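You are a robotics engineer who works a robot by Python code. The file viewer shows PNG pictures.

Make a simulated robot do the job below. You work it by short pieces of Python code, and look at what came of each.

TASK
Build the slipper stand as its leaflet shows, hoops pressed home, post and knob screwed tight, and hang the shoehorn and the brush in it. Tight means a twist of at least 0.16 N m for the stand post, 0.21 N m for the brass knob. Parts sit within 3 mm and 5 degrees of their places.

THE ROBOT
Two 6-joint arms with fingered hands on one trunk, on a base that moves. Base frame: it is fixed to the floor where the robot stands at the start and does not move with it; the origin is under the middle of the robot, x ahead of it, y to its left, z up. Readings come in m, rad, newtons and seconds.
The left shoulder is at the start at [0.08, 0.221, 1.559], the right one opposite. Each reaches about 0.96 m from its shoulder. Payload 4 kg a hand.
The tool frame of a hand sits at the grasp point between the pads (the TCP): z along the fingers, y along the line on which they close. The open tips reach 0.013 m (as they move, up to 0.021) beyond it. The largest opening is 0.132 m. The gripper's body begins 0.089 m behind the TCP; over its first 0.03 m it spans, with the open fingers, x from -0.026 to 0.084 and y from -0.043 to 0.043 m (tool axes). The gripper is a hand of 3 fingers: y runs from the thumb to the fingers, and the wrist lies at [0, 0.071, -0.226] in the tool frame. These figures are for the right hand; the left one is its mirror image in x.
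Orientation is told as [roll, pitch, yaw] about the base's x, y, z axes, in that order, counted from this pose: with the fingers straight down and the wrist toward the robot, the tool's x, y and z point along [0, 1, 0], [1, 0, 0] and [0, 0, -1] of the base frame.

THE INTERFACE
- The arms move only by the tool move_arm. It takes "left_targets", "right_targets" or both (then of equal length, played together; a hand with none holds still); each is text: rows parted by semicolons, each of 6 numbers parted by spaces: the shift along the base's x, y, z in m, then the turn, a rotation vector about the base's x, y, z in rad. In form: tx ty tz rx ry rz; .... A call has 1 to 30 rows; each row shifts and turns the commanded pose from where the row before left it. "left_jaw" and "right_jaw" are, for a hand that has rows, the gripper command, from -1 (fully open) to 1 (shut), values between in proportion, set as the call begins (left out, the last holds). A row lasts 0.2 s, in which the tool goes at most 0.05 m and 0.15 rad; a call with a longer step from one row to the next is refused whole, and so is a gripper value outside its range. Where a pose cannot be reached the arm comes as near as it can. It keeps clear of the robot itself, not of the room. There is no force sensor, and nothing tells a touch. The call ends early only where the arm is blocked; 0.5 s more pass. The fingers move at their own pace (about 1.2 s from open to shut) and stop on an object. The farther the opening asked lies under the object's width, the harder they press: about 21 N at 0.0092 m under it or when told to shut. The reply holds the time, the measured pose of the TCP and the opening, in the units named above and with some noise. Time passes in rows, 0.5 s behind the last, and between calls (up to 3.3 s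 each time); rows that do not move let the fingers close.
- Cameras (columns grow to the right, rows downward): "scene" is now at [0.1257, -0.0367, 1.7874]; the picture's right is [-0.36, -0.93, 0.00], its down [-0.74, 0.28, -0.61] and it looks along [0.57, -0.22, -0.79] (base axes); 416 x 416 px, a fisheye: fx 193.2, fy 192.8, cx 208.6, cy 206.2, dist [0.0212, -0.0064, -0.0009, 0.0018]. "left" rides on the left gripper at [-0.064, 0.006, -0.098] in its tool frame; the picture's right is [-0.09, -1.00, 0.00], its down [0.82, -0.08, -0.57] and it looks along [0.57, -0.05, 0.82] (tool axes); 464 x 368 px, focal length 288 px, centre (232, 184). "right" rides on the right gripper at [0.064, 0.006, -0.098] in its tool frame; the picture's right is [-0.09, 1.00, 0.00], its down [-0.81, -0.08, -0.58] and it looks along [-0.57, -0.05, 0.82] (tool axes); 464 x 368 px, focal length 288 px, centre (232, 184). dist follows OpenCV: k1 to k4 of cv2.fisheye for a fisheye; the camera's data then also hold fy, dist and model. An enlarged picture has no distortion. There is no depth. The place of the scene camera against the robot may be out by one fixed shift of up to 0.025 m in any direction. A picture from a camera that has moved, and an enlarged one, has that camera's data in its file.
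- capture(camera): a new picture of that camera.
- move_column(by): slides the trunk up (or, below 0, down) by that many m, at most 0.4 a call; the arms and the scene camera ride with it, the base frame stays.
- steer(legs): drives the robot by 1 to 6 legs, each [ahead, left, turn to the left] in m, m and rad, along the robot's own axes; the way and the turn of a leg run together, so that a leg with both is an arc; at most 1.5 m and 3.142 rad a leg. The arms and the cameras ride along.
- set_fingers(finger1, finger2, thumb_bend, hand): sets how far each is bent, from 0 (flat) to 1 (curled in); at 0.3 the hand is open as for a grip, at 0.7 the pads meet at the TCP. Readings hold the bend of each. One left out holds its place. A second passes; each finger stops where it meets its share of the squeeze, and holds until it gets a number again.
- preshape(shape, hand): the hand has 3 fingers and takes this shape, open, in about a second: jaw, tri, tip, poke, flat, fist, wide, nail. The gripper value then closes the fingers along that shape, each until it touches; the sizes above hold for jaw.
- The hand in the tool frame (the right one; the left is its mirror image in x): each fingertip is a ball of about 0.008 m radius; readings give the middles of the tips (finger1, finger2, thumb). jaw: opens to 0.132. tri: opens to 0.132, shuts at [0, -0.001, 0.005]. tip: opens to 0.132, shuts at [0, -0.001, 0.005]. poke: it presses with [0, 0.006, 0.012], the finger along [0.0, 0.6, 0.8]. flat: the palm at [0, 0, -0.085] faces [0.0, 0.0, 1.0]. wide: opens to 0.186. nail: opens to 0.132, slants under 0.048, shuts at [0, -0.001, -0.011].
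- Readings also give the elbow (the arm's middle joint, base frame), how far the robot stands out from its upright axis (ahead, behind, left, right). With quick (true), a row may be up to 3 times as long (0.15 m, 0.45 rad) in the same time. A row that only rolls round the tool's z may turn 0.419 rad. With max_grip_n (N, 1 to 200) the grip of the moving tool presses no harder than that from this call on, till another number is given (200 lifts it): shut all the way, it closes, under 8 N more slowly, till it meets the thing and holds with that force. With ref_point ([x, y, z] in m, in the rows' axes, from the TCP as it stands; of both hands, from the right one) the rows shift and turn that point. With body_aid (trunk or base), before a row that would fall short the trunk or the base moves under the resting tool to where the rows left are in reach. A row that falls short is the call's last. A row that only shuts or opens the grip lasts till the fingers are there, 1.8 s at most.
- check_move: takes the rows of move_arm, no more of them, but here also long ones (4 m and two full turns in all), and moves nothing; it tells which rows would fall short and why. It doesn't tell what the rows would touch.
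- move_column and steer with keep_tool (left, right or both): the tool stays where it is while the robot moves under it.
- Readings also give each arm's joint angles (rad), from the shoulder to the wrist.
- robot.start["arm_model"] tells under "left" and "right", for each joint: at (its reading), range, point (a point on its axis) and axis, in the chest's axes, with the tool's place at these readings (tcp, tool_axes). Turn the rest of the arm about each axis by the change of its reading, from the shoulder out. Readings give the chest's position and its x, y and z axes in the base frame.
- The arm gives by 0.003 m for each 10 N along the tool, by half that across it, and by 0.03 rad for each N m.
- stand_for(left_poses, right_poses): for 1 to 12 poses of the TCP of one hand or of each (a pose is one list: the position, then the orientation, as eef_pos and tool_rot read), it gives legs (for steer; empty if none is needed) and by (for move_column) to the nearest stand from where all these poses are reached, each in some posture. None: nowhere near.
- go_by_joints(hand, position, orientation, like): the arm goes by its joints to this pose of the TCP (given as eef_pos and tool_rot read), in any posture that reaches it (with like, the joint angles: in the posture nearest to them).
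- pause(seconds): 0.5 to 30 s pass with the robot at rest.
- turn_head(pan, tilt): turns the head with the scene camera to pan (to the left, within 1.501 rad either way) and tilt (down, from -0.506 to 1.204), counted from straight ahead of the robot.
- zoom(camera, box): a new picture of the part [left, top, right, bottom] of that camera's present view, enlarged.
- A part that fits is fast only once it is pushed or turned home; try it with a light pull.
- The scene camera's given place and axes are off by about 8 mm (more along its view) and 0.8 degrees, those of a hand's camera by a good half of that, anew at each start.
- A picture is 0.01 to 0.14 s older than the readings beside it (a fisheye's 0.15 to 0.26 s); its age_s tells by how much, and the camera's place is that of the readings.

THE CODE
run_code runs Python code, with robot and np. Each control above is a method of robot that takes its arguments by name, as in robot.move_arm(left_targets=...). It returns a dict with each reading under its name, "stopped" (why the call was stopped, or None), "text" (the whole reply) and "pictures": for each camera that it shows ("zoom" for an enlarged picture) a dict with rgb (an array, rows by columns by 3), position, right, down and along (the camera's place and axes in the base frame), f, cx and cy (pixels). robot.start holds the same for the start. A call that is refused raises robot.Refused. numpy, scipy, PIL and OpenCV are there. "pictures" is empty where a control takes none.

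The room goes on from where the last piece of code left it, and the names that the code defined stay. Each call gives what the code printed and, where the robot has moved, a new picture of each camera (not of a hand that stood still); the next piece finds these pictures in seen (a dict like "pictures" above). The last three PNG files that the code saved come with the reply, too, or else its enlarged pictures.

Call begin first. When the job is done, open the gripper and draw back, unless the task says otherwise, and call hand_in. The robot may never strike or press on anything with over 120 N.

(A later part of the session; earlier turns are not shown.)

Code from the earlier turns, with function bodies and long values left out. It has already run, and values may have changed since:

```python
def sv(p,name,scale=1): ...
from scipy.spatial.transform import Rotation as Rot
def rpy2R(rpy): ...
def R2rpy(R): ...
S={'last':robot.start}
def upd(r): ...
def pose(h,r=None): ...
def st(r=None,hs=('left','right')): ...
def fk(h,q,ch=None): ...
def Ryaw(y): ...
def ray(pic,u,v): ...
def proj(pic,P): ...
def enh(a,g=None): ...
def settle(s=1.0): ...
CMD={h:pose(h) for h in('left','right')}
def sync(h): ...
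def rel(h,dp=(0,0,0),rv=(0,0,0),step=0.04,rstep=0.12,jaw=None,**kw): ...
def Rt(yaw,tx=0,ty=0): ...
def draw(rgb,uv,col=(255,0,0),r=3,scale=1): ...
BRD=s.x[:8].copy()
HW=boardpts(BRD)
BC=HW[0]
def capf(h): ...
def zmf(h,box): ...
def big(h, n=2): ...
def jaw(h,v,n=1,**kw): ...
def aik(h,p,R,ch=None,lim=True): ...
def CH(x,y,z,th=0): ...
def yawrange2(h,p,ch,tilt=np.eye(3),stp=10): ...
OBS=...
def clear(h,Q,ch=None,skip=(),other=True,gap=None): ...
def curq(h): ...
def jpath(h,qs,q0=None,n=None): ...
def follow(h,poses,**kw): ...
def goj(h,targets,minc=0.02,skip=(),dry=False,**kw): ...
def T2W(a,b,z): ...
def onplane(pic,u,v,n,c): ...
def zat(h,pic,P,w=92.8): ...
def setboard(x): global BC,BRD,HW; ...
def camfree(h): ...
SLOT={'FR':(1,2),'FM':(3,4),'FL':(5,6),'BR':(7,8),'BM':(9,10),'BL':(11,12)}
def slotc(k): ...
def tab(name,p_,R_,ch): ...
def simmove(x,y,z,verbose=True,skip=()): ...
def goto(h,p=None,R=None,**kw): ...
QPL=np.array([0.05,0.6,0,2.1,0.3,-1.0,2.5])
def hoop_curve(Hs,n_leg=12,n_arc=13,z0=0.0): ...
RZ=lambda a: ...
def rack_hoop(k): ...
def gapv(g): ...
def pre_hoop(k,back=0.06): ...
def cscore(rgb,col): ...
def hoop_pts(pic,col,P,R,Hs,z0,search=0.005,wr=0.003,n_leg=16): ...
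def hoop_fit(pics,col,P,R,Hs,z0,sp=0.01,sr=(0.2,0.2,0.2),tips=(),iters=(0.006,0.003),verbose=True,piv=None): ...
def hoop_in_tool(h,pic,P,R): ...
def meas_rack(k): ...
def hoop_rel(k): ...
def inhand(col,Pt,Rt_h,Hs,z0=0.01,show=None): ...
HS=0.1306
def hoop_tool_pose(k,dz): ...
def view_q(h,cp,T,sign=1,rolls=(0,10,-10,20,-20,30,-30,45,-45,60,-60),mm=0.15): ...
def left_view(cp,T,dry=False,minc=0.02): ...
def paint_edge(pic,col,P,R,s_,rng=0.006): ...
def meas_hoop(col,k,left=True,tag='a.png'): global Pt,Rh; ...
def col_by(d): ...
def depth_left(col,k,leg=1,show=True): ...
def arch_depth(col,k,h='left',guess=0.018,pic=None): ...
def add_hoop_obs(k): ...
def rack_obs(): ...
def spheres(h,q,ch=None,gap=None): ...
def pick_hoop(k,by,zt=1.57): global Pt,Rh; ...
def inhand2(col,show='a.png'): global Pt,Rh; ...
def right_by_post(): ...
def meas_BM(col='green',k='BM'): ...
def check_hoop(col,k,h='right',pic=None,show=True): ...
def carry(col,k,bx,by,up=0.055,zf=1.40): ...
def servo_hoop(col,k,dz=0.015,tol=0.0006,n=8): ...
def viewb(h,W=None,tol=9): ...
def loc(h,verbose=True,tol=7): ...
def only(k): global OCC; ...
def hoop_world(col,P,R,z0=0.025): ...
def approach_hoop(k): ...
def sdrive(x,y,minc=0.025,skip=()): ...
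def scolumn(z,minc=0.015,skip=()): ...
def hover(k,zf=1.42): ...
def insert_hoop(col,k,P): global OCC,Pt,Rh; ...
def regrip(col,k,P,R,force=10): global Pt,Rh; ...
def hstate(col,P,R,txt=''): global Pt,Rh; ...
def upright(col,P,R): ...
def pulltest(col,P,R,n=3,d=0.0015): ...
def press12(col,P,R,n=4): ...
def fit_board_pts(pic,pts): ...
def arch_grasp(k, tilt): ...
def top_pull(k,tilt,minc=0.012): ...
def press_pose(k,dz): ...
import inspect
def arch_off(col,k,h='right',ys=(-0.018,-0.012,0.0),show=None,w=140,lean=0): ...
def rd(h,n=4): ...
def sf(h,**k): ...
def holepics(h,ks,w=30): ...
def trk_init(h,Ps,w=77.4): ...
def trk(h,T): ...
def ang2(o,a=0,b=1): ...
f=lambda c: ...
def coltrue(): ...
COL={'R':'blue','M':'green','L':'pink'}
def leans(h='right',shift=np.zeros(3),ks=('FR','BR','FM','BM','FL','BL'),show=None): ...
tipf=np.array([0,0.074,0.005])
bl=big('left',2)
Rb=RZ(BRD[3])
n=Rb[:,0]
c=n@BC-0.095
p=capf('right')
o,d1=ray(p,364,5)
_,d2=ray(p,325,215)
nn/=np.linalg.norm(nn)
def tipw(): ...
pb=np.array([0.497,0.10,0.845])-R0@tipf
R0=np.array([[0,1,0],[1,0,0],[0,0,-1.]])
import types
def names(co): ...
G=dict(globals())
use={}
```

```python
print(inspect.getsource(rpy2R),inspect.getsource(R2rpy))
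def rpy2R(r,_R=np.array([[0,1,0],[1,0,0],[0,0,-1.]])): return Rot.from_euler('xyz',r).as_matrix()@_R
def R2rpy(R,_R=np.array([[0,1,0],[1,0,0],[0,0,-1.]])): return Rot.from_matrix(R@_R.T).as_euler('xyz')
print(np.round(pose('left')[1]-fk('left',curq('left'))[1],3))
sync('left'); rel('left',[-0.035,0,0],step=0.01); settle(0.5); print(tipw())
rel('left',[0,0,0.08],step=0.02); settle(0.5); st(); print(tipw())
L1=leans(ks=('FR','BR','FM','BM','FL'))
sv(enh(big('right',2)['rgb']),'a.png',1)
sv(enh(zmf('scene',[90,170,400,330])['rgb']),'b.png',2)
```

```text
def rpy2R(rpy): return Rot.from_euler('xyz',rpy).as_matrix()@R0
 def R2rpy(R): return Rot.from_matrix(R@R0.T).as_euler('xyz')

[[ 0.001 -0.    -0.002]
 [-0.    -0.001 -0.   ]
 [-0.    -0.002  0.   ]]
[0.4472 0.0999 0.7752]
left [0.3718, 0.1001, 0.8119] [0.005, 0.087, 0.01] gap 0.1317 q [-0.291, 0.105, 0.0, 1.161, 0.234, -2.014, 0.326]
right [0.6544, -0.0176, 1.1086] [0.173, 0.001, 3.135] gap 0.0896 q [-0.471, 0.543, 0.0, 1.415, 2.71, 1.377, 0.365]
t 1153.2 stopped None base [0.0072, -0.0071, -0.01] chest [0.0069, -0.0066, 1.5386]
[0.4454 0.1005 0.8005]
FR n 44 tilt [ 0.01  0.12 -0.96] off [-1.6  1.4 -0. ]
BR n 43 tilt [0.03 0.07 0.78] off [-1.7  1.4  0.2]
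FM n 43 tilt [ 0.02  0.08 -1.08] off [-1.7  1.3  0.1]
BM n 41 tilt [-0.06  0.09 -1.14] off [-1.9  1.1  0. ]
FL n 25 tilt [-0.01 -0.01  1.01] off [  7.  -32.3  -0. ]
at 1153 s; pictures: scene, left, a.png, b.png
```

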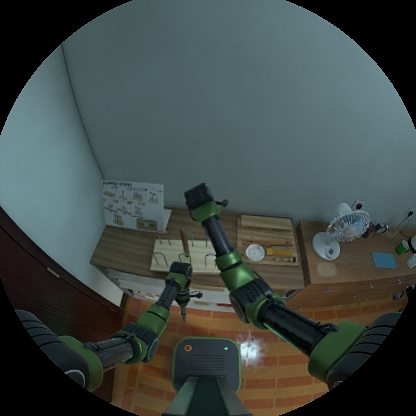

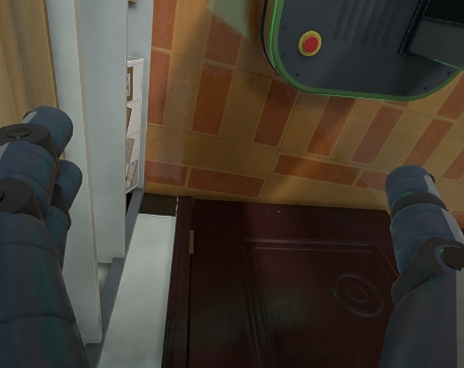

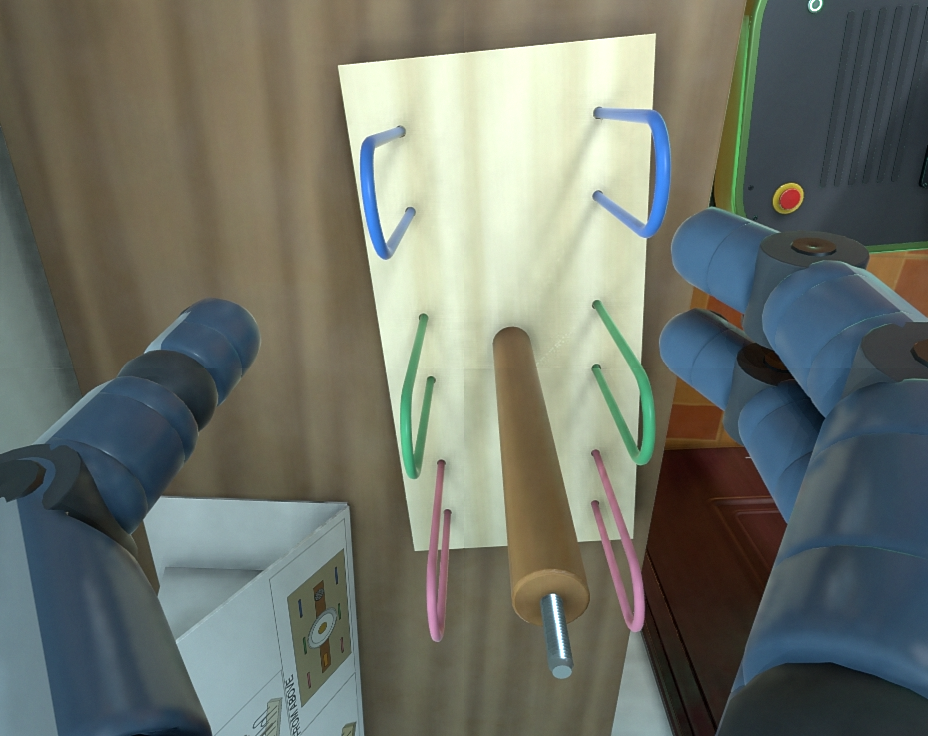

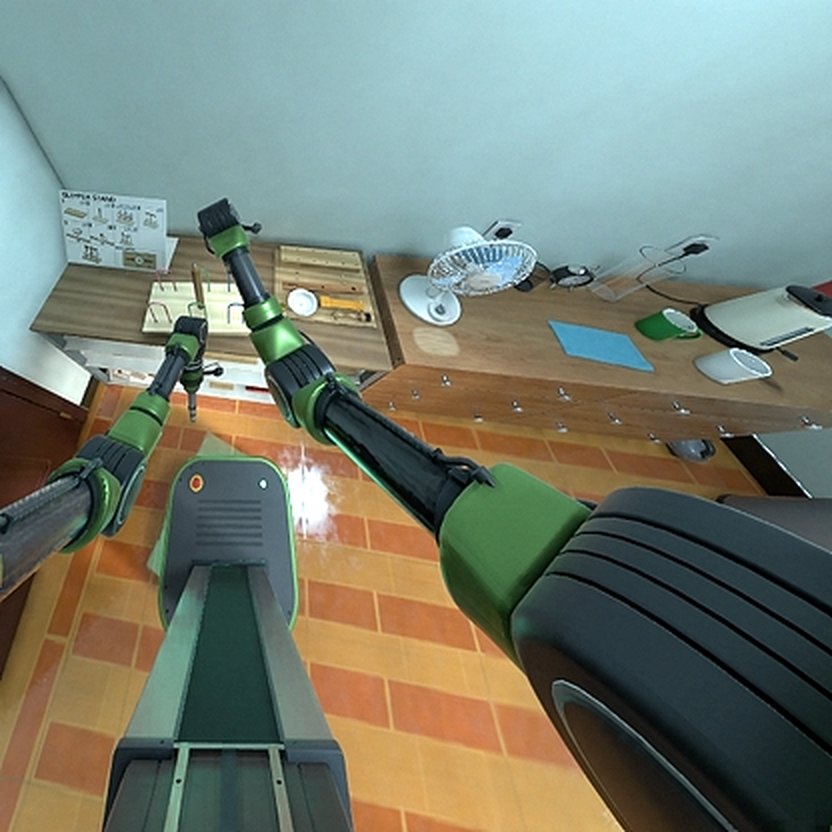

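```python
RP=Rt(0,0,-20); print(np.round(RP[:,2],3))
def tipj():
    p_,R_=fk('left',curq('left')); return np.round(p_+R_@np.mean(S['last']['left_fingertips'][:2],0),4)
pb=np.array([0.45,0.10,0.86])-RP@tipf
print(goj('left',[(pb,RP)],minc=0.015)); settle(0.5); print(tipw(),tipj(),S['last']['left_tool_rot'])
pb=np.array([0.500,0.10,0.85])-RP@tipf
if np.linalg.norm(tipj()-[0.45,0.1,0.86])<0.006:
    goto('left',pb,RP,step=0.015); settle(0.5); print(tipw(),tipj(),S['last']['left_tool_rot'])
    goto('left',pb+[0,0,-0.025],RP,step=0.008); settle(0.7); print(tipw(),tipj(),S['last']['left_tool_rot'])
sv(enh(big('left',2)['rgb']),'a.png',1)
```

```text
[ 0.342  0.    -0.94 ]
left 5 rows {'table': 0.01, 'board': 0.085, 'hoopFM': 0.085, 'hoopFR': 0.112} [-0.38 -0.17  1.6   0.13 -1.75  0.39]
NOT MOVED
False
[0.4454 0.1005 0.8004] [0.443  0.1004 0.8009] [0.005, 0.087, 0.01]
at 1154 s; pictures: scene, a.png
```

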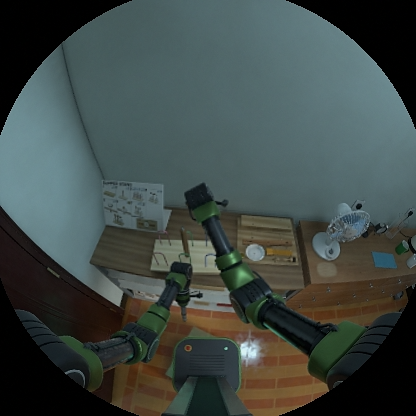

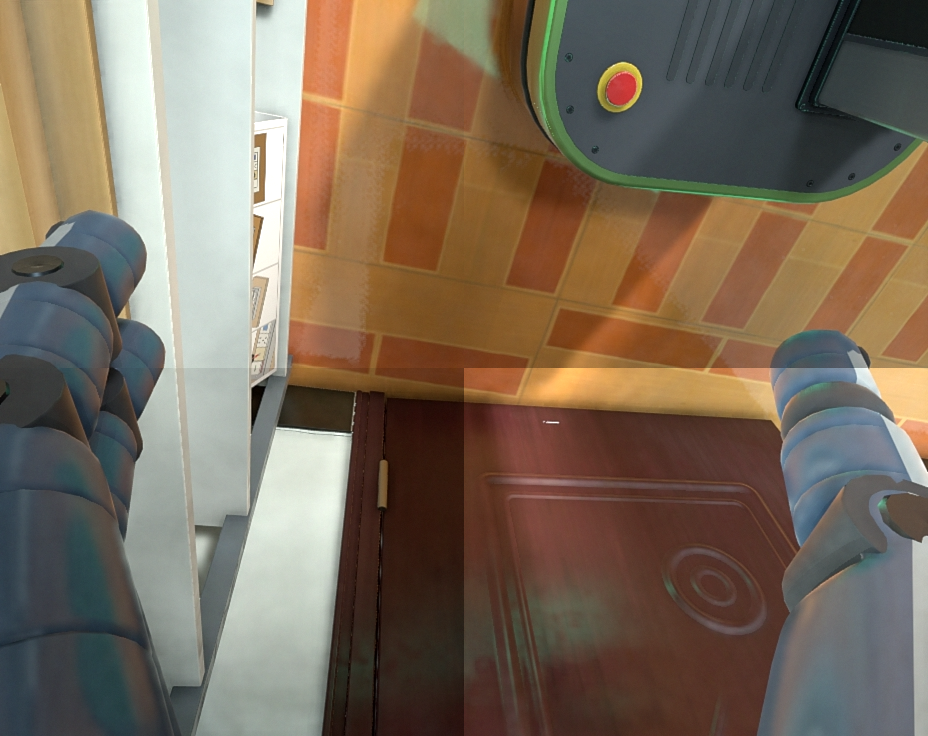

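```python
pb=np.array([0.45,0.10,0.86])-RP@tipf
print(goj('left',[(pb,RP)],minc=0.005)); settle(0.5); print(tipw(),tipj(),S['last']['left_tool_rot'])
pb=np.array([0.500,0.10,0.85])-RP@tipf
if np.linalg.norm(tipj()-[0.45,0.1,0.86])<0.008:
    goto('left',pb,RP,step=0.015); settle(0.5); print(tipw(),tipj(),S['last']['left_tool_rot'])
    if np.linalg.norm(tipj()-[0.5,0.1,0.85])<0.006:
        goto('left',pb+[0,0,-0.025],RP,step=0.008); settle(0.7); print(tipw(),tipj(),S['last']['left_tool_rot'])
sv(enh(big('left',2)['rgb']),'a.png',1)
```

```text
left 5 rows {'table': 0.01, 'board': 0.085, 'hoopFM': 0.085, 'hoopFR': 0.112} [-0.38 -0.17  1.6   0.13 -1.75  0.39]
True
[0.4525 0.099  0.8126] [0.4505 0.0991 0.814 ] [-0.006, -0.393, -0.003]
at 1156 s; pictures: scene, left, a.png
```

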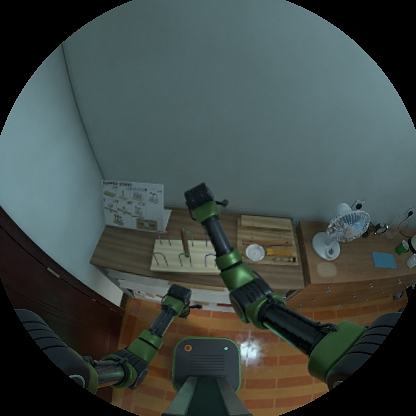

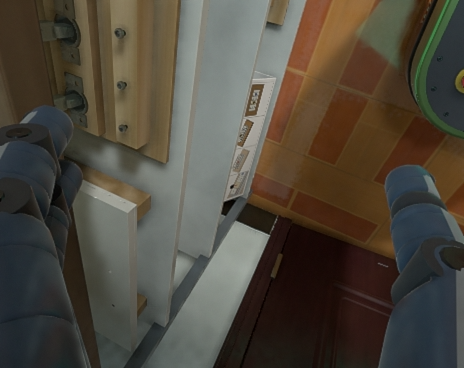

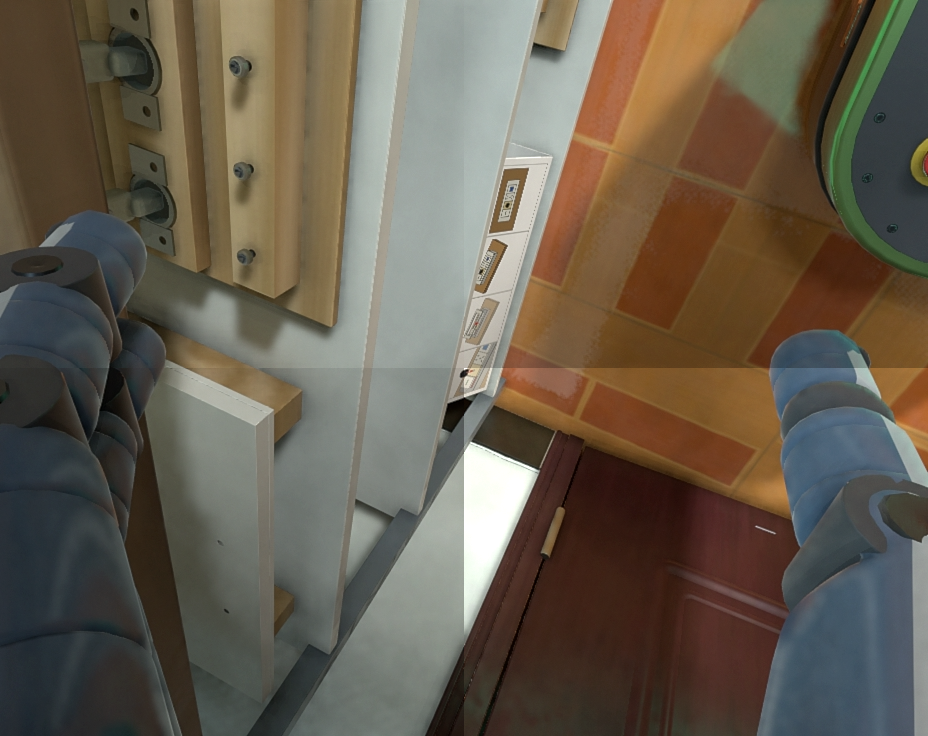

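```python
def autosync(h):
    pm,Rm=pose(h)
    if np.linalg.norm(pm-CMD[h][0])>0.0025 or Rot.from_matrix(Rm@CMD[h][1].T).magnitude()>0.012: sync(h)
_follow0=follow
def follow(h,poses,**kw):
    autosync(h); return _follow0(h,poses,**kw)
def chk_at(h,p,R=None,tol=0.006):
    pm,Rm=pose(h); pj,Rj=fk(h,curq(h)); e=np.linalg.norm(pm-p); a=0 if R is None else max(Rot.from_matrix(Rm@R.T).magnitude(),Rot.from_matrix(Rj@R.T).magnitude())
    if e>tol or a>0.03 or np.linalg.norm(pj-pm)>0.008: raise RuntimeError('%s not at target: %s vs %s, angle %.3f'%(h,pm,np.round(p,4),a))
for tgt in ([0.45,0.10,0.86],[0.500,0.10,0.85],[0.500,0.10,0.825]):
    pb=np.array(tgt)-RP@tipf; goto('left',pb,RP,step=0.012); settle(0.6); print(tipw(),tipj(),S['last']['left_tool_rot']); chk_at('left',pb,RP)
sv(enh(big('left',2)['rgb']),'a.png',1)
```

```text
[0.4498 0.0991 0.8591] [0.4481 0.0996 0.8602] [0.001, -0.347, 0.003]
[0.4998 0.0973 0.8473] [0.4971 0.0982 0.8502] [-0.001, -0.346, 0.001]
[0.4995 0.1002 0.8277] [0.4967 0.1008 0.8294] [0.0, -0.352, -0.008]
at 1162 s; pictures: scene, left, a.png
```

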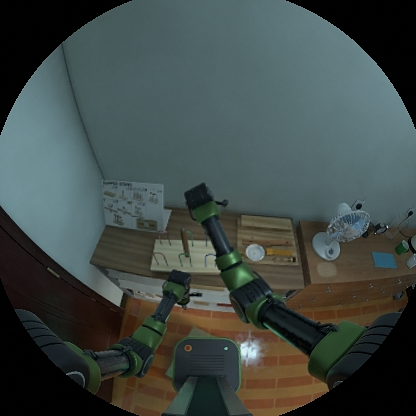

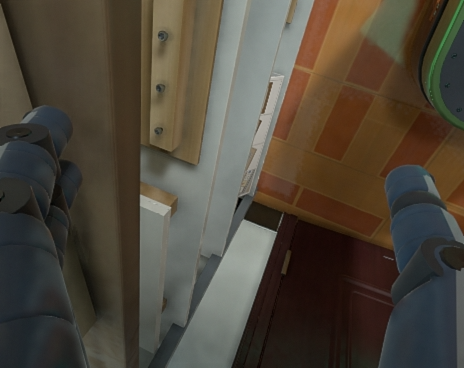

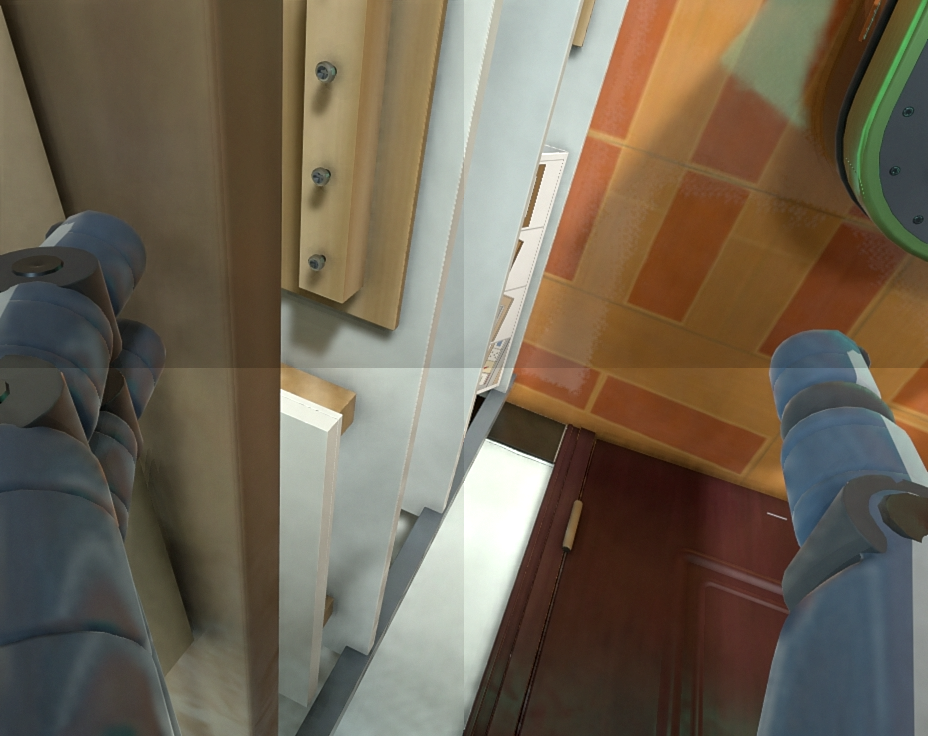

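```python
rel('left',[0,0,-0.003]); settle(0.6); print(tipw())
B0=big('right',3); hp0=holepics('right',['FR','BR','FM','BM','FL','BL'])
rel('left',[0.5445-tipw()[0],0,0],step=0.025); settle(0.7); print(tipw(),S['last']['left_fingertips'])
rel('left',[-0.04,0,0.01],step=0.015); settle(0.7); print(tipw())
B1=big('right',3); sv(np.hstack([B0['rgb'][:1050,430:1050],B1['rgb'][:1050,430:1050]]),'a.png',1)
```

```text
[0.5    0.0994 0.825 ]
[0.5332 0.1019 0.8176] [[-0.0118, 0.0712, 0.0061], [0.0124, 0.0703, 0.0063], [0.0002, -0.0753, 0.0034]]
[0.5022 0.1004 0.8311]
at 1167 s; pictures: scene, left, a.png
```

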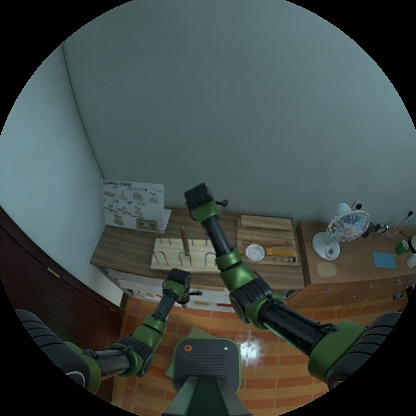

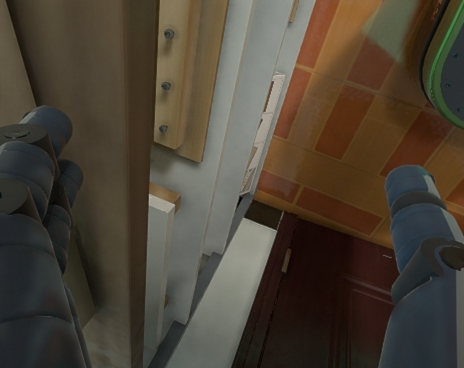

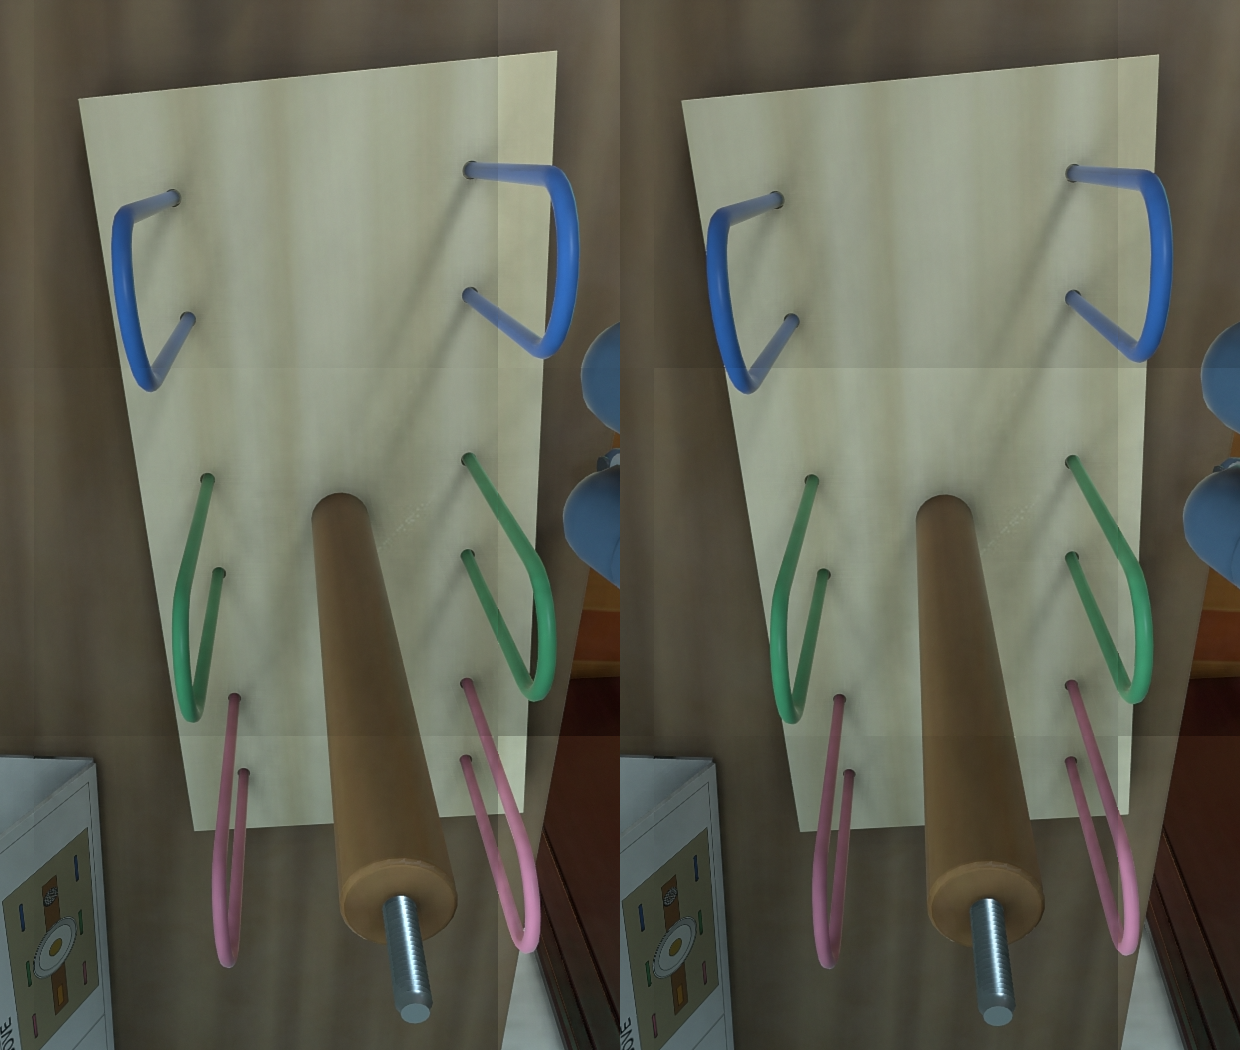

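```python
def leans(h='right',shift=np.zeros(3),ks=('FR','BR','FM','BM','FL','BL'),show=None,iters=(0.004,0.003,0.002)):
    pic=capf(h); ims=[]; out={}
    for k in ks:
        P0=slotc(k)+shift+[0,0,-0.017]; c=P0+[0,0,0.095]
        d=(c-pic['position'])@pic['along']; z=zat(h,pic,c,float(np.clip(0.16/d*287.5,78,464)))
        try:
            P,R,data=hoop_fit([z],COL[k[1]],P0,RZ(BRD[3]),HS,0.022,sp=np.array([0.003,0.002,0.0003]),sr=(0.003,0.05,0.02),piv=np.array([0,0,0.017]),iters=iters,verbose=False)
        except Exception as e: print(k,'fail',e); P,R,data=P0,RZ(BRD[3]),[]
        out[k]=(P+R@[0,0,0.017],R)
        print(k,'n',len(data),'tilt',np.round(np.degrees(Rot.from_matrix(RZ(BRD[3]).T@R).as_rotvec()),2),'off',np.round((P+R@[0,0,0.017]-slotc(k))*1000,1))
        ims.append(draw(enh(z['rgb']),proj(z,P+hoop_curve(HS,z0=0.017)@R.T),r=1))
    if show and len(ims)==6: sv(np.vstack([np.hstack(ims[0::2]),np.hstack(ims[1::2])]),show,1)
    return out
L1=leans(shift=np.array([0.0055,0.001,0]),show='a.png')
HWs=HW.copy(); HW=HW+[0.0055,0,0]; hp1=holepics('right',['FR','BR','FM','BM','FL','BL']); HW=HWs
cr=lambda a:a[30:110,30:110]
sv(np.vstack([np.hstack([cr(x[3]) for x in hp0[:6]]),np.hstack([cr(x[3]) for x in hp1[:6]]),np.hstack([cr(x[3]) for x in hp0[6:]]),np.hstack([cr(x[3]) for x in hp1[6:]])]),'b.png',3)
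```

```text
FR n 44 tilt [-0.03  0.07 -1.13] off [ 5.9  1.8 -0.1]
BR n 42 tilt [0.   0.11 0.71] off [5.7 1.4 0.1]
FM n 43 tilt [-0.01 -0.01 -1.32] off [ 6.3  1.7 -0. ]
BM n 42 tilt [-0.06  0.1  -1.35] off [6.  1.5 0. ]
FL n 38 tilt [-0.01  0.11 -1.15] off [6.5 1.7 0. ]
BL n 35 tilt [ 0.    0.13 -0.08] off [ 6.2  0.4 -0. ]
at 1167 s; pictures: a.png, b.png
```

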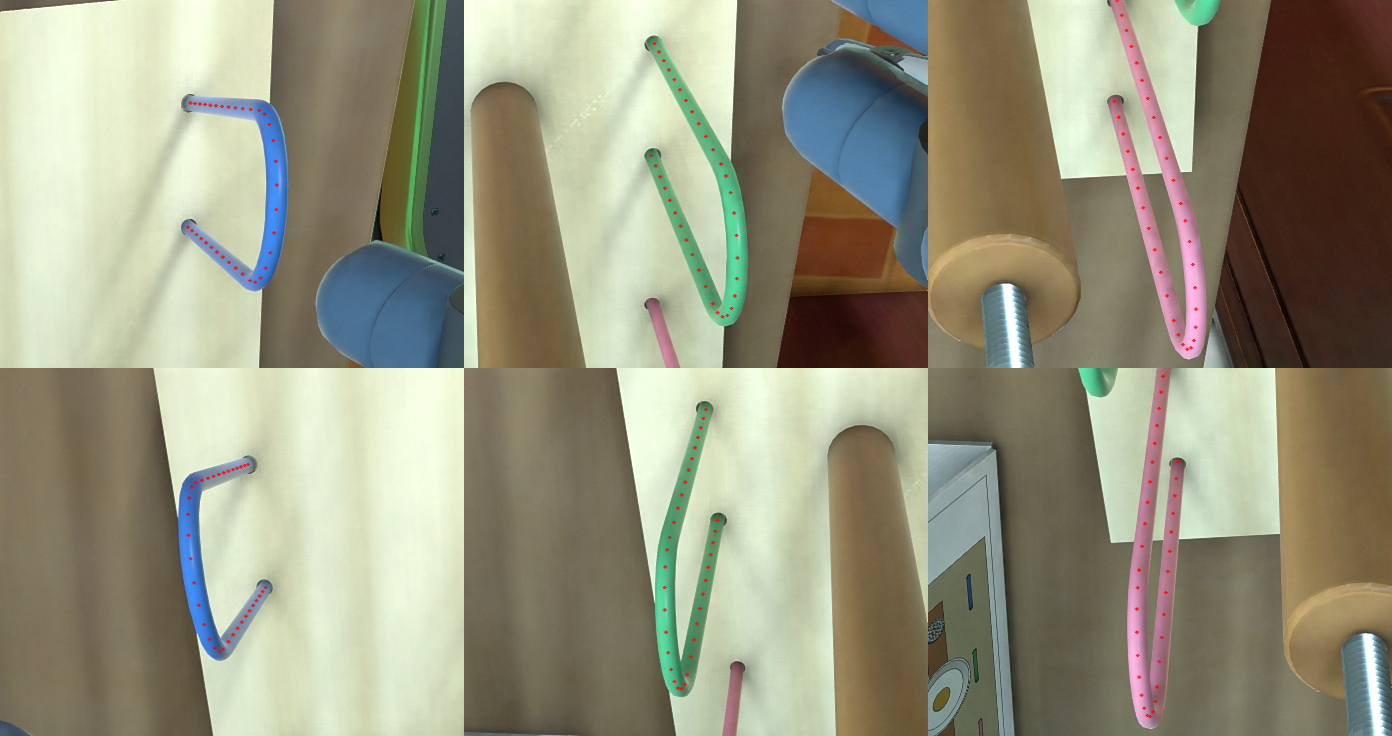

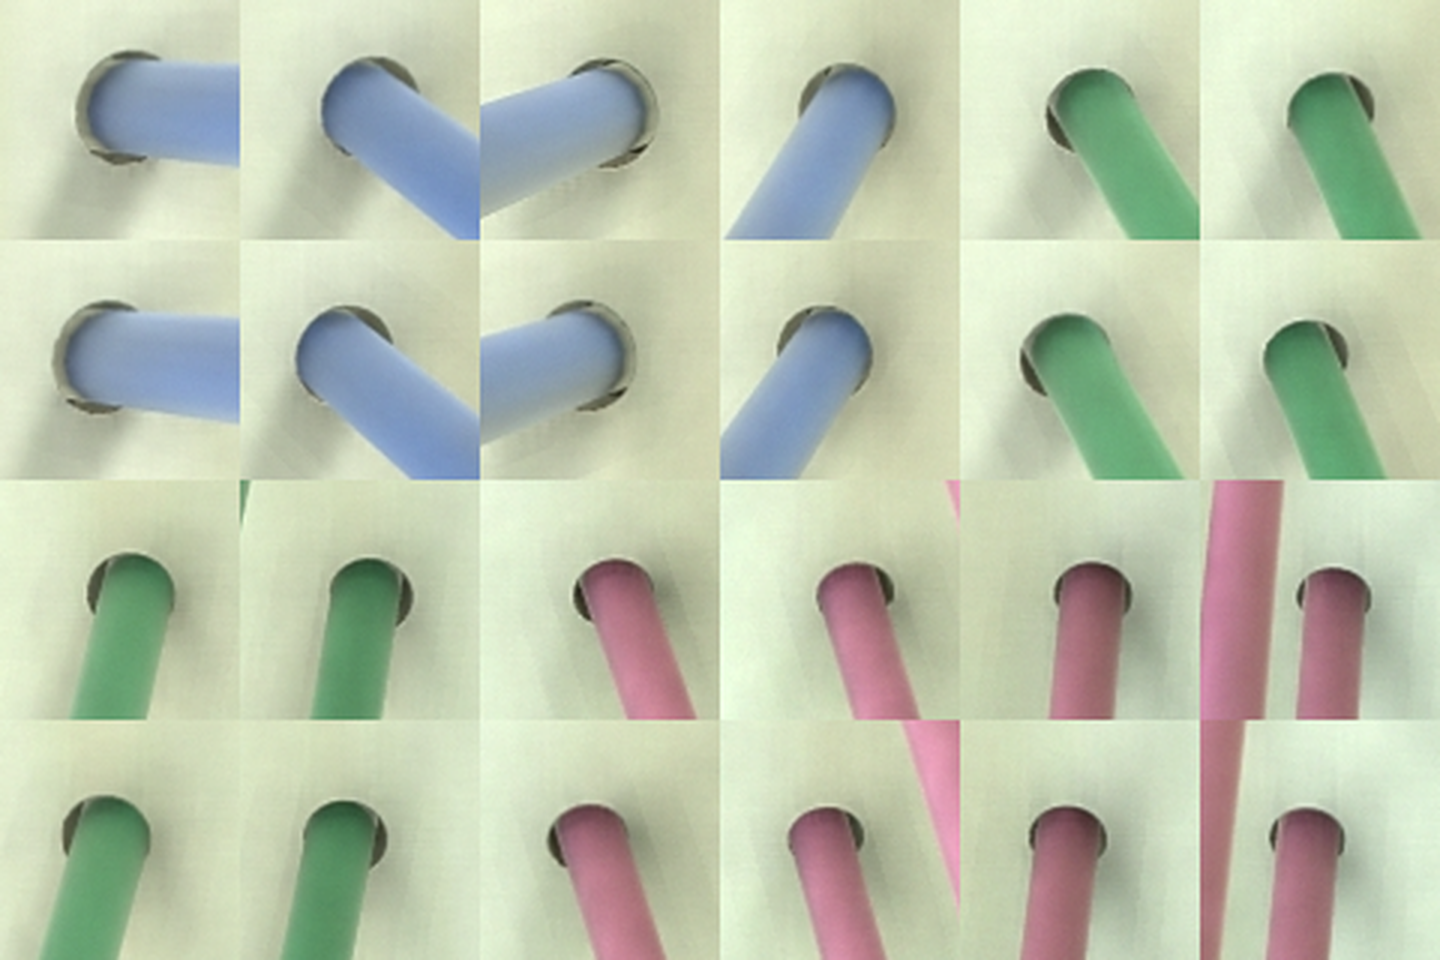

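```python
setboard(np.array([BRD[0]+0.0061,BRD[1]+0.0015,BRD[3]-0.0021])); print(BRD)
def set_obs():
    OBS['board']=([BC[0]-0.098,BC[1]-0.193,0.8],[BC[0]+0.098,BC[1]+0.193,0.831],False)
    OBS['post']=([BC[0]-0.014,BC[1]-0.014,0.83],[BC[0]+0.014,BC[1]+0.014,1.1],False)
    for k in SLOT:
        c=slotc(k); OBS['hoop'+k]=([c[0]-0.004,c[1]-0.029,0.83],[c[0]+0.004,c[1]+0.029,0.974],False)
set_obs(); OBS['table']=([0.472,-0.55,0],[0.96,0.85,0.803],True)
rel('left',[-0.04,0,0.05],step=0.02); settle(0.5)
qa_=[q for q in aik('left',[0.38,0.24,0.97],Rt(30,0,-30)) if q[5]<0]
print(goj('left',[qa_[0],QPL])); settle(0.5); st()
print(scolumn(1.582))
for b_,cz in (((0.06,-0.25),1.38),((0.06,-0.15),1.38),((0.06,-0.15),1.45),((0.06,-0.05),1.4)):
    print(b_,cz,yawrange2('right',T2W(0.75,-0.276,0.83),CH(*b_,cz)),[np.round(q,2) for q in aik('right',T2W(0.75,-0.276,0.83),Rt(174),CH(*b_,cz))])
for b_,cz in (((0.0,0.1),1.58),((0.0,0.24),1.58),((0.06,0.24),1.58),((0.06,0.1),1.58),((0.06,0.0),1.58)):
    print(b_,cz,yawrange2('right',BC+[0,0,0.27],CH(*b_,cz)),[np.round(q,2) for q in aik('right',BC+[0,0,0.27],Rt(180),CH(*b_,cz))])
```

```text
[ 0.6389  0.1016  0.831  -0.009   0.062   0.025   0.1     0.15  ]
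left 32 rows {'hoopFL': 0.066, 'table': 0.092, 'board': 0.094, 'hoopFM': 0.098} [ 0.05  0.6   2.1   0.3  -1.    2.5 ]
True
left [0.7379, 0.2308, 1.4995] [-0.835, 0.852, 2.319] gap 0.132 q [0.054, 0.602, 0.0, 2.121, 0.304, -1.019, 2.501]
right [0.6539, -0.0174, 1.1088] [0.173, 0.0, 3.135] gap 0.0896 q [-0.471, 0.541, 0.0, 1.421, 2.71, 1.379, 0.365]
t 1176.8 stopped None base [0.0024, -0.0077, -0.006] chest [0.0084, -0.0054, 1.5393]
sim {'r:post': 0.086, 'r:hoopFR': 0.145, 'r:hoopBR': 0.147, 'r:hoopFM': 0.162}
True
(0.06, -0.25) 1.38 ......-------------.++++++++++++++.. [array([-0.24,  0.38,  0.  ,  1.32, -0.25, -1.05, -2.75])]
(0.06, -0.15) 1.38 ...---------------.++++++++++++++++. [array([-0.04,  0.34,  0.  ,  1.38, -0.11, -1.03, -2.97])]
(0.06, -0.15) 1.45 ........----------.+++++++++++...... [array([-0.04,  0.36,  0.  ,  1.16, -0.13, -0.83, -2.94])]
(0.06, -0.05) 1.4 ....-------------.+++++++++++++..... []
(0.0, 0.1) 1.58 .........-----------..++++++++++.... [array([-0.43,  0.45,  0.  ,  1.42, -0.28, -1.24, -2.71]), array([-0.43,  0.45,  0.  ,  1.42,  2.86,  1.24,  0.43])]
(0.0, 0.24) 1.58 .........---------..++++++++++...... [array([-0.16,  0.34,  0.  ,  1.59, -0.11, -1.24, -2.98])]
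(0.06, 0.24) 1.58 ..........--------..+++++++++....... [array([-0.19,  0.19,  0.  ,  1.8 , -0.12, -1.31, -2.96])]
(0.06, 0.1) 1.58 ...........---------..+++++++++..... [array([-0.48,  0.31,  0.  ,  1.64, -0.31, -1.32, -2.69]), array([-0.48,  0.31,  0.  ,  1.64,  2.83,  1.32,  0.46])]
(0.06, 0.0) 1.58 ...........----------..++++++++++... [array([-0.64,  0.45,  0.  ,  1.42, -0.41, -1.31, -2.51]), array([-0.64,  0.45,  0.  ,  1.42,  2.73,  1.31,  0.64])]
at 1179 s; pictures: scene, right, left
```

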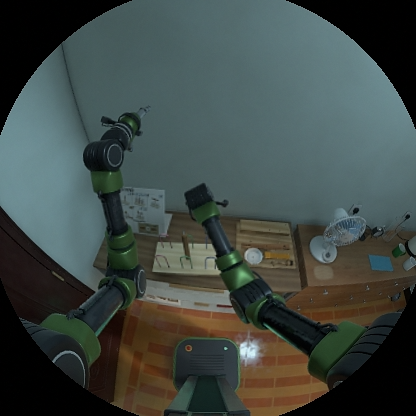

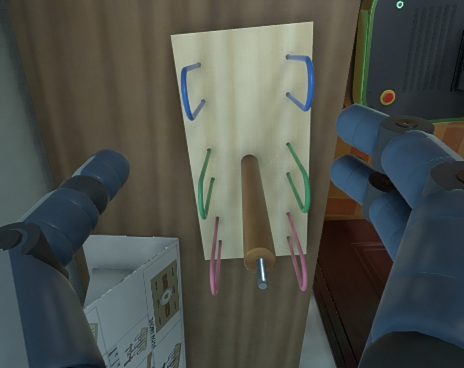

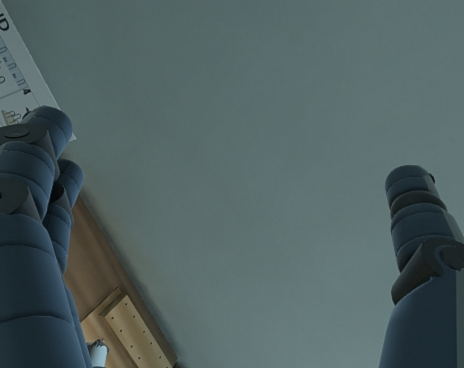

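```python
RA=Rt(180,10,0); pA=np.array([0.62,-0.15,1.2]); print([np.round(q,2) for q in aik('right',pA,RA)],[np.round(q,2) for q in aik('right',pA+[0.03,0.05,0],RA)])
pA=np.array([0.64,-0.13,1.19]); RA=Rt(180,15,-12); ss=aik('right',pA,RA); print([np.round(q,2) for q in ss])
if len(ss)==2 and goj('right',[(pA,RA)]):
    settle(0.5); chk_at('right',pA,RA)
    ql=[q for q in ss if q[5]<0][0]
    print(clear('right',jpath('right',[ql])))
    r=upd(robot.go_by_joints(hand='right',position=pA.tolist(),orientation=R2rpy(RA).tolist(),like=ql.tolist())); print(r['stopped']); settle(0.5); sync('right'); st()
```

```text
[array([-0.08,  0.38,  0.  ,  1.84,  0.08, -1.5 , -2.97])] [array([-0.18,  0.46,  0.  ,  1.7 ,  0.02, -1.44, -2.9 ])]
[array([-0.1 ,  0.28,  0.  ,  1.88,  0.12, -1.22, -2.94])]
at 1179 s; pictures: none, as the robot has not moved
```

```python
pB=np.array([0.64,-0.03,1.23]); RB=Rt(180,12,-8); ss=aik('right',pB,RB); print([np.round(q,2) for q in ss])
pA=np.array([0.64,-0.15,1.23]); RA=Rt(180,10,-10); ql=aik('right',pA,RA); print(ql)
if len(ss)==2 and goj('right',[(pB,RB)]):
    settle(0.5); chk_at('right',pB,RB); ql=ql[0]
    print(clear('right',jpath('right',[ql])))
    r=upd(robot.go_by_joints(hand='right',position=pA.tolist(),orientation=R2rpy(RA).tolist(),like=ql.tolist())); print(r['stopped']); settle(0.5); sync('right'); st()
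```

```text
[array([-0.32,  0.43,  0.  ,  1.81, -0.09, -1.38, -2.77])]
[array([-0.0899,  0.356 ,  0.    ,  1.9168,  0.0598, -1.3871, -2.9735])]
at 1179 s; pictures: none, as the robot has not moved
```

```python
pB=np.array([0.66,-0.02,1.23]); RB=Rt(180,15,0); ss=aik('right',pB,RB); print([np.round(q,2) for q in ss])
if len(ss)==2 and goj('right',[(pB,RB)]):
    settle(0.5); chk_at('right',pB,RB); ql=aik('right',pA,RA)[0]
    print(clear('right',jpath('right',[ql])))
    r=upd(robot.go_by_joints(hand='right',position=pA.tolist(),orientation=R2rpy(RA).tolist(),like=ql.tolist())); print(r['stopped']); settle(0.5); sync('right'); st()
```

```text
[array([-0.29,  0.55,  0.  ,  1.64,  0.01, -1.44, -2.76])]
at 1179 s; pictures: none, as the robot has not moved
```

```python
pB=np.array([0.65,-0.03,1.23]); RB=Rt(180,-12,0); ss=aik('right',pB,RB); print([np.round(q,2) for q in ss])
pA=np.array([0.64,-0.15,1.23]); RA=Rt(180,-10,-10); ql=[q for q in aik('right',pA,RA) if q[5]<0][0]; print(ql)
if len(ss)==2 and goj('right',[(pB,RB)]):
    settle(0.5); chk_at('right',pB,RB)
    print(clear('right',jpath('right',[ql])))
    r=upd(robot.go_by_joints(hand='right',position=pA.tolist(),orientation=R2rpy(RA).tolist(),like=ql.tolist())); print(r['stopped']); settle(0.5); sync('right'); st()
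```

```text
[array([-0.46,  0.61,  0.  ,  1.53, -0.44, -1.55, -2.89]), array([-0.46,  0.61,  0.  ,  1.53,  2.7 ,  1.55,  0.25])]
Traceback (most recent call last):
  File "code176", line 2, in <module>
    pA=np.array([0.64,-0.15,1.23]); RA=Rt(180,-10,-10); ql=[q for q in aik('right',pA,RA) if q[5]<0][0]; print(ql)
                                                           ~~~~~~~~~~~~~~~~~~~~~~~~~~~~~~~~~~~~~~~~~^^^
IndexError: list index out of range
at 1179 s; pictures: none, as the robot has not moved
```

```python
pA=np.array([0.64,-0.15,1.23]); RA=Rt(180,10,-10); ql=[q for q in aik('right',pA,RA) if q[5]<0][0]; print(ql)
if goj('right',[(pB,RB)]):
    settle(0.5); chk_at('right',pB,RB)
    print(clear('right',jpath('right',[ql])))
    r=upd(robot.go_by_joints(hand='right',position=pA.tolist(),orientation=R2rpy(RA).tolist(),like=ql.tolist())); print(r['stopped']); settle(0.5); sync('right'); st()
```

```text
[-0.0899  0.356   0.      1.9168  0.0598 -1.3871 -2.9735]
right 4 rows {'post': 0.114, 'arm': 0.132, 'hoopFR': 0.189, 'hoopBR': 0.19} [-0.46  0.61  1.53  2.7   1.55  0.25]
{'arm': 0.088, 'post': 0.154, 'wall': 0.155, 'hoopFR': 0.24}
None
left [0.7372, 0.2292, 1.5421] [-0.836, 0.849, 2.319] gap 0.132 q [0.054, 0.599, 0.0, 2.121, 0.304, -1.018, 2.499]
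right [0.6401, -0.1499, 1.229] [-0.173, 0.179, 3.129] gap 0.0896 q [-0.096, 0.347, 0.0, 1.936, 0.052, -1.393, -2.972]
t 1186.6 stopped None base [0.0024, -0.0077, -0.006] chest [0.0075, -0.007, 1.5827]
at 1187 s; pictures: scene, right
```

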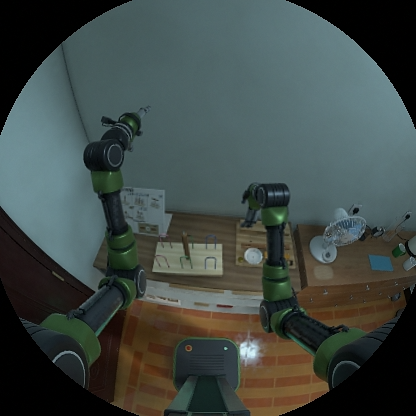

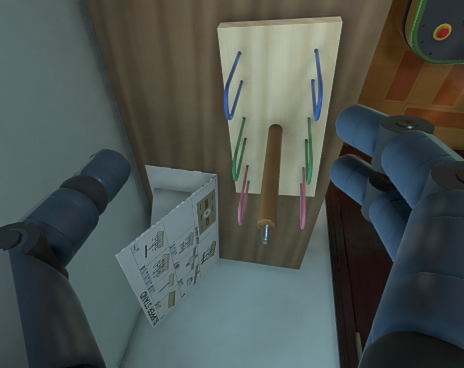

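```python
jaw('right',-1.0)
pA=np.array([0.655,-0.115,1.19]); RA=Rt(174); print(goj('right',[(pA,RA)])); settle(0.5); chk_at('right',pA,RA)
print(sdrive(0.06,-0.25),scolumn(1.38)); st()
V1=big('right',3); sv(enh(V1['rgb']),'a.png',1)
```

```text
right 4 rows {'post': 0.197, 'hoopFR': 0.206, 'hoopBR': 0.215, 'wall': 0.227} [-0.24  0.48  1.65 -0.21 -1.46 -2.85]
True
sim {'l:wall': 0.141, 'r:wall': 0.148, 'r:fan': 0.203, 'r:post': 0.21}
sim {'l:wall': 0.139, 'r:rack': 0.139, 'r:tray': 0.139, 'r:wall': 0.145}
True True
left [0.7962, -0.0, 1.3424] [-0.835, 0.852, 2.324] gap 0.132 q [0.054, 0.599, 0.0, 2.121, 0.302, -1.016, 2.499]
right [0.7143, -0.3465, 0.9897] [-0.002, -0.003, 3.038] gap 0.1316 q [-0.241, 0.475, 0.0, 1.663, -0.22, -1.475, -2.852]
t 1195.9 stopped None base [0.0604, -0.2418, 0.003] chest [0.067, -0.2383, 1.3813]
at 1196 s; pictures: scene, right, left, a.png
```

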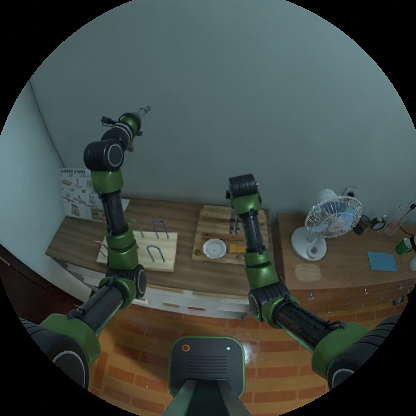

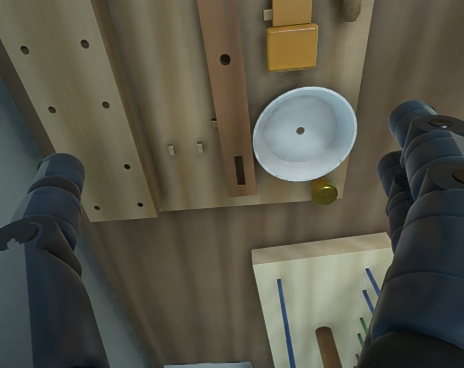

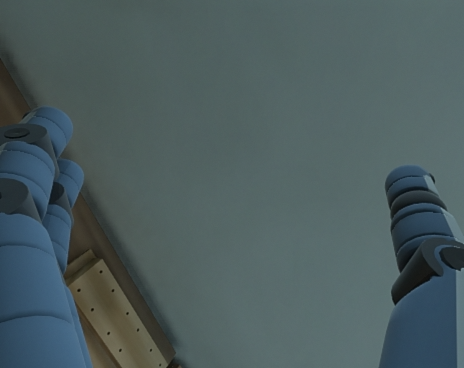

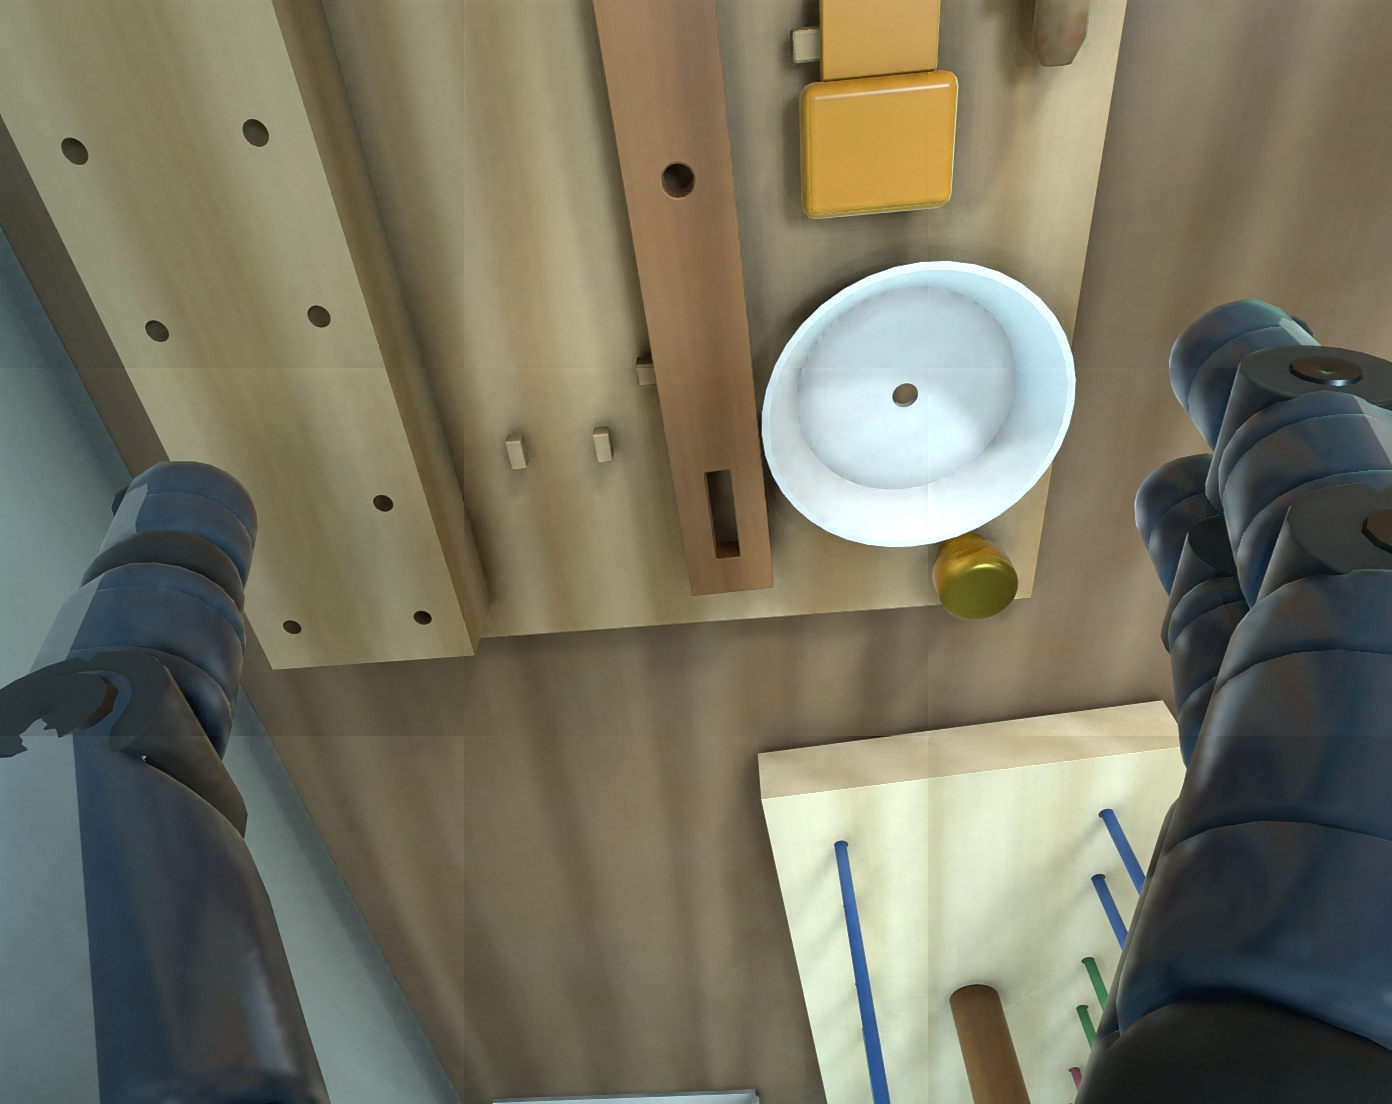

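```python
pA=np.array([0.655,-0.44,0.95]); RA=Rt(174,-15,0); print(goj('right',[(pA,RA)])); settle(0.7); chk_at('right',pA,RA)
V2=big('right',3); sv(enh(V2['rgb']),'a.png',1); print(V2['position'])
```

```text
right 62 rows {'fan': 0.038, 'wall': 0.089, 'tray': 0.091, 'arm': 0.099} [-0.19  0.26  1.82  2.75  1.42  0.12]
True
[ 0.6426 -0.4716  1.0668]
at 1211 s; pictures: scene, right, a.png
```

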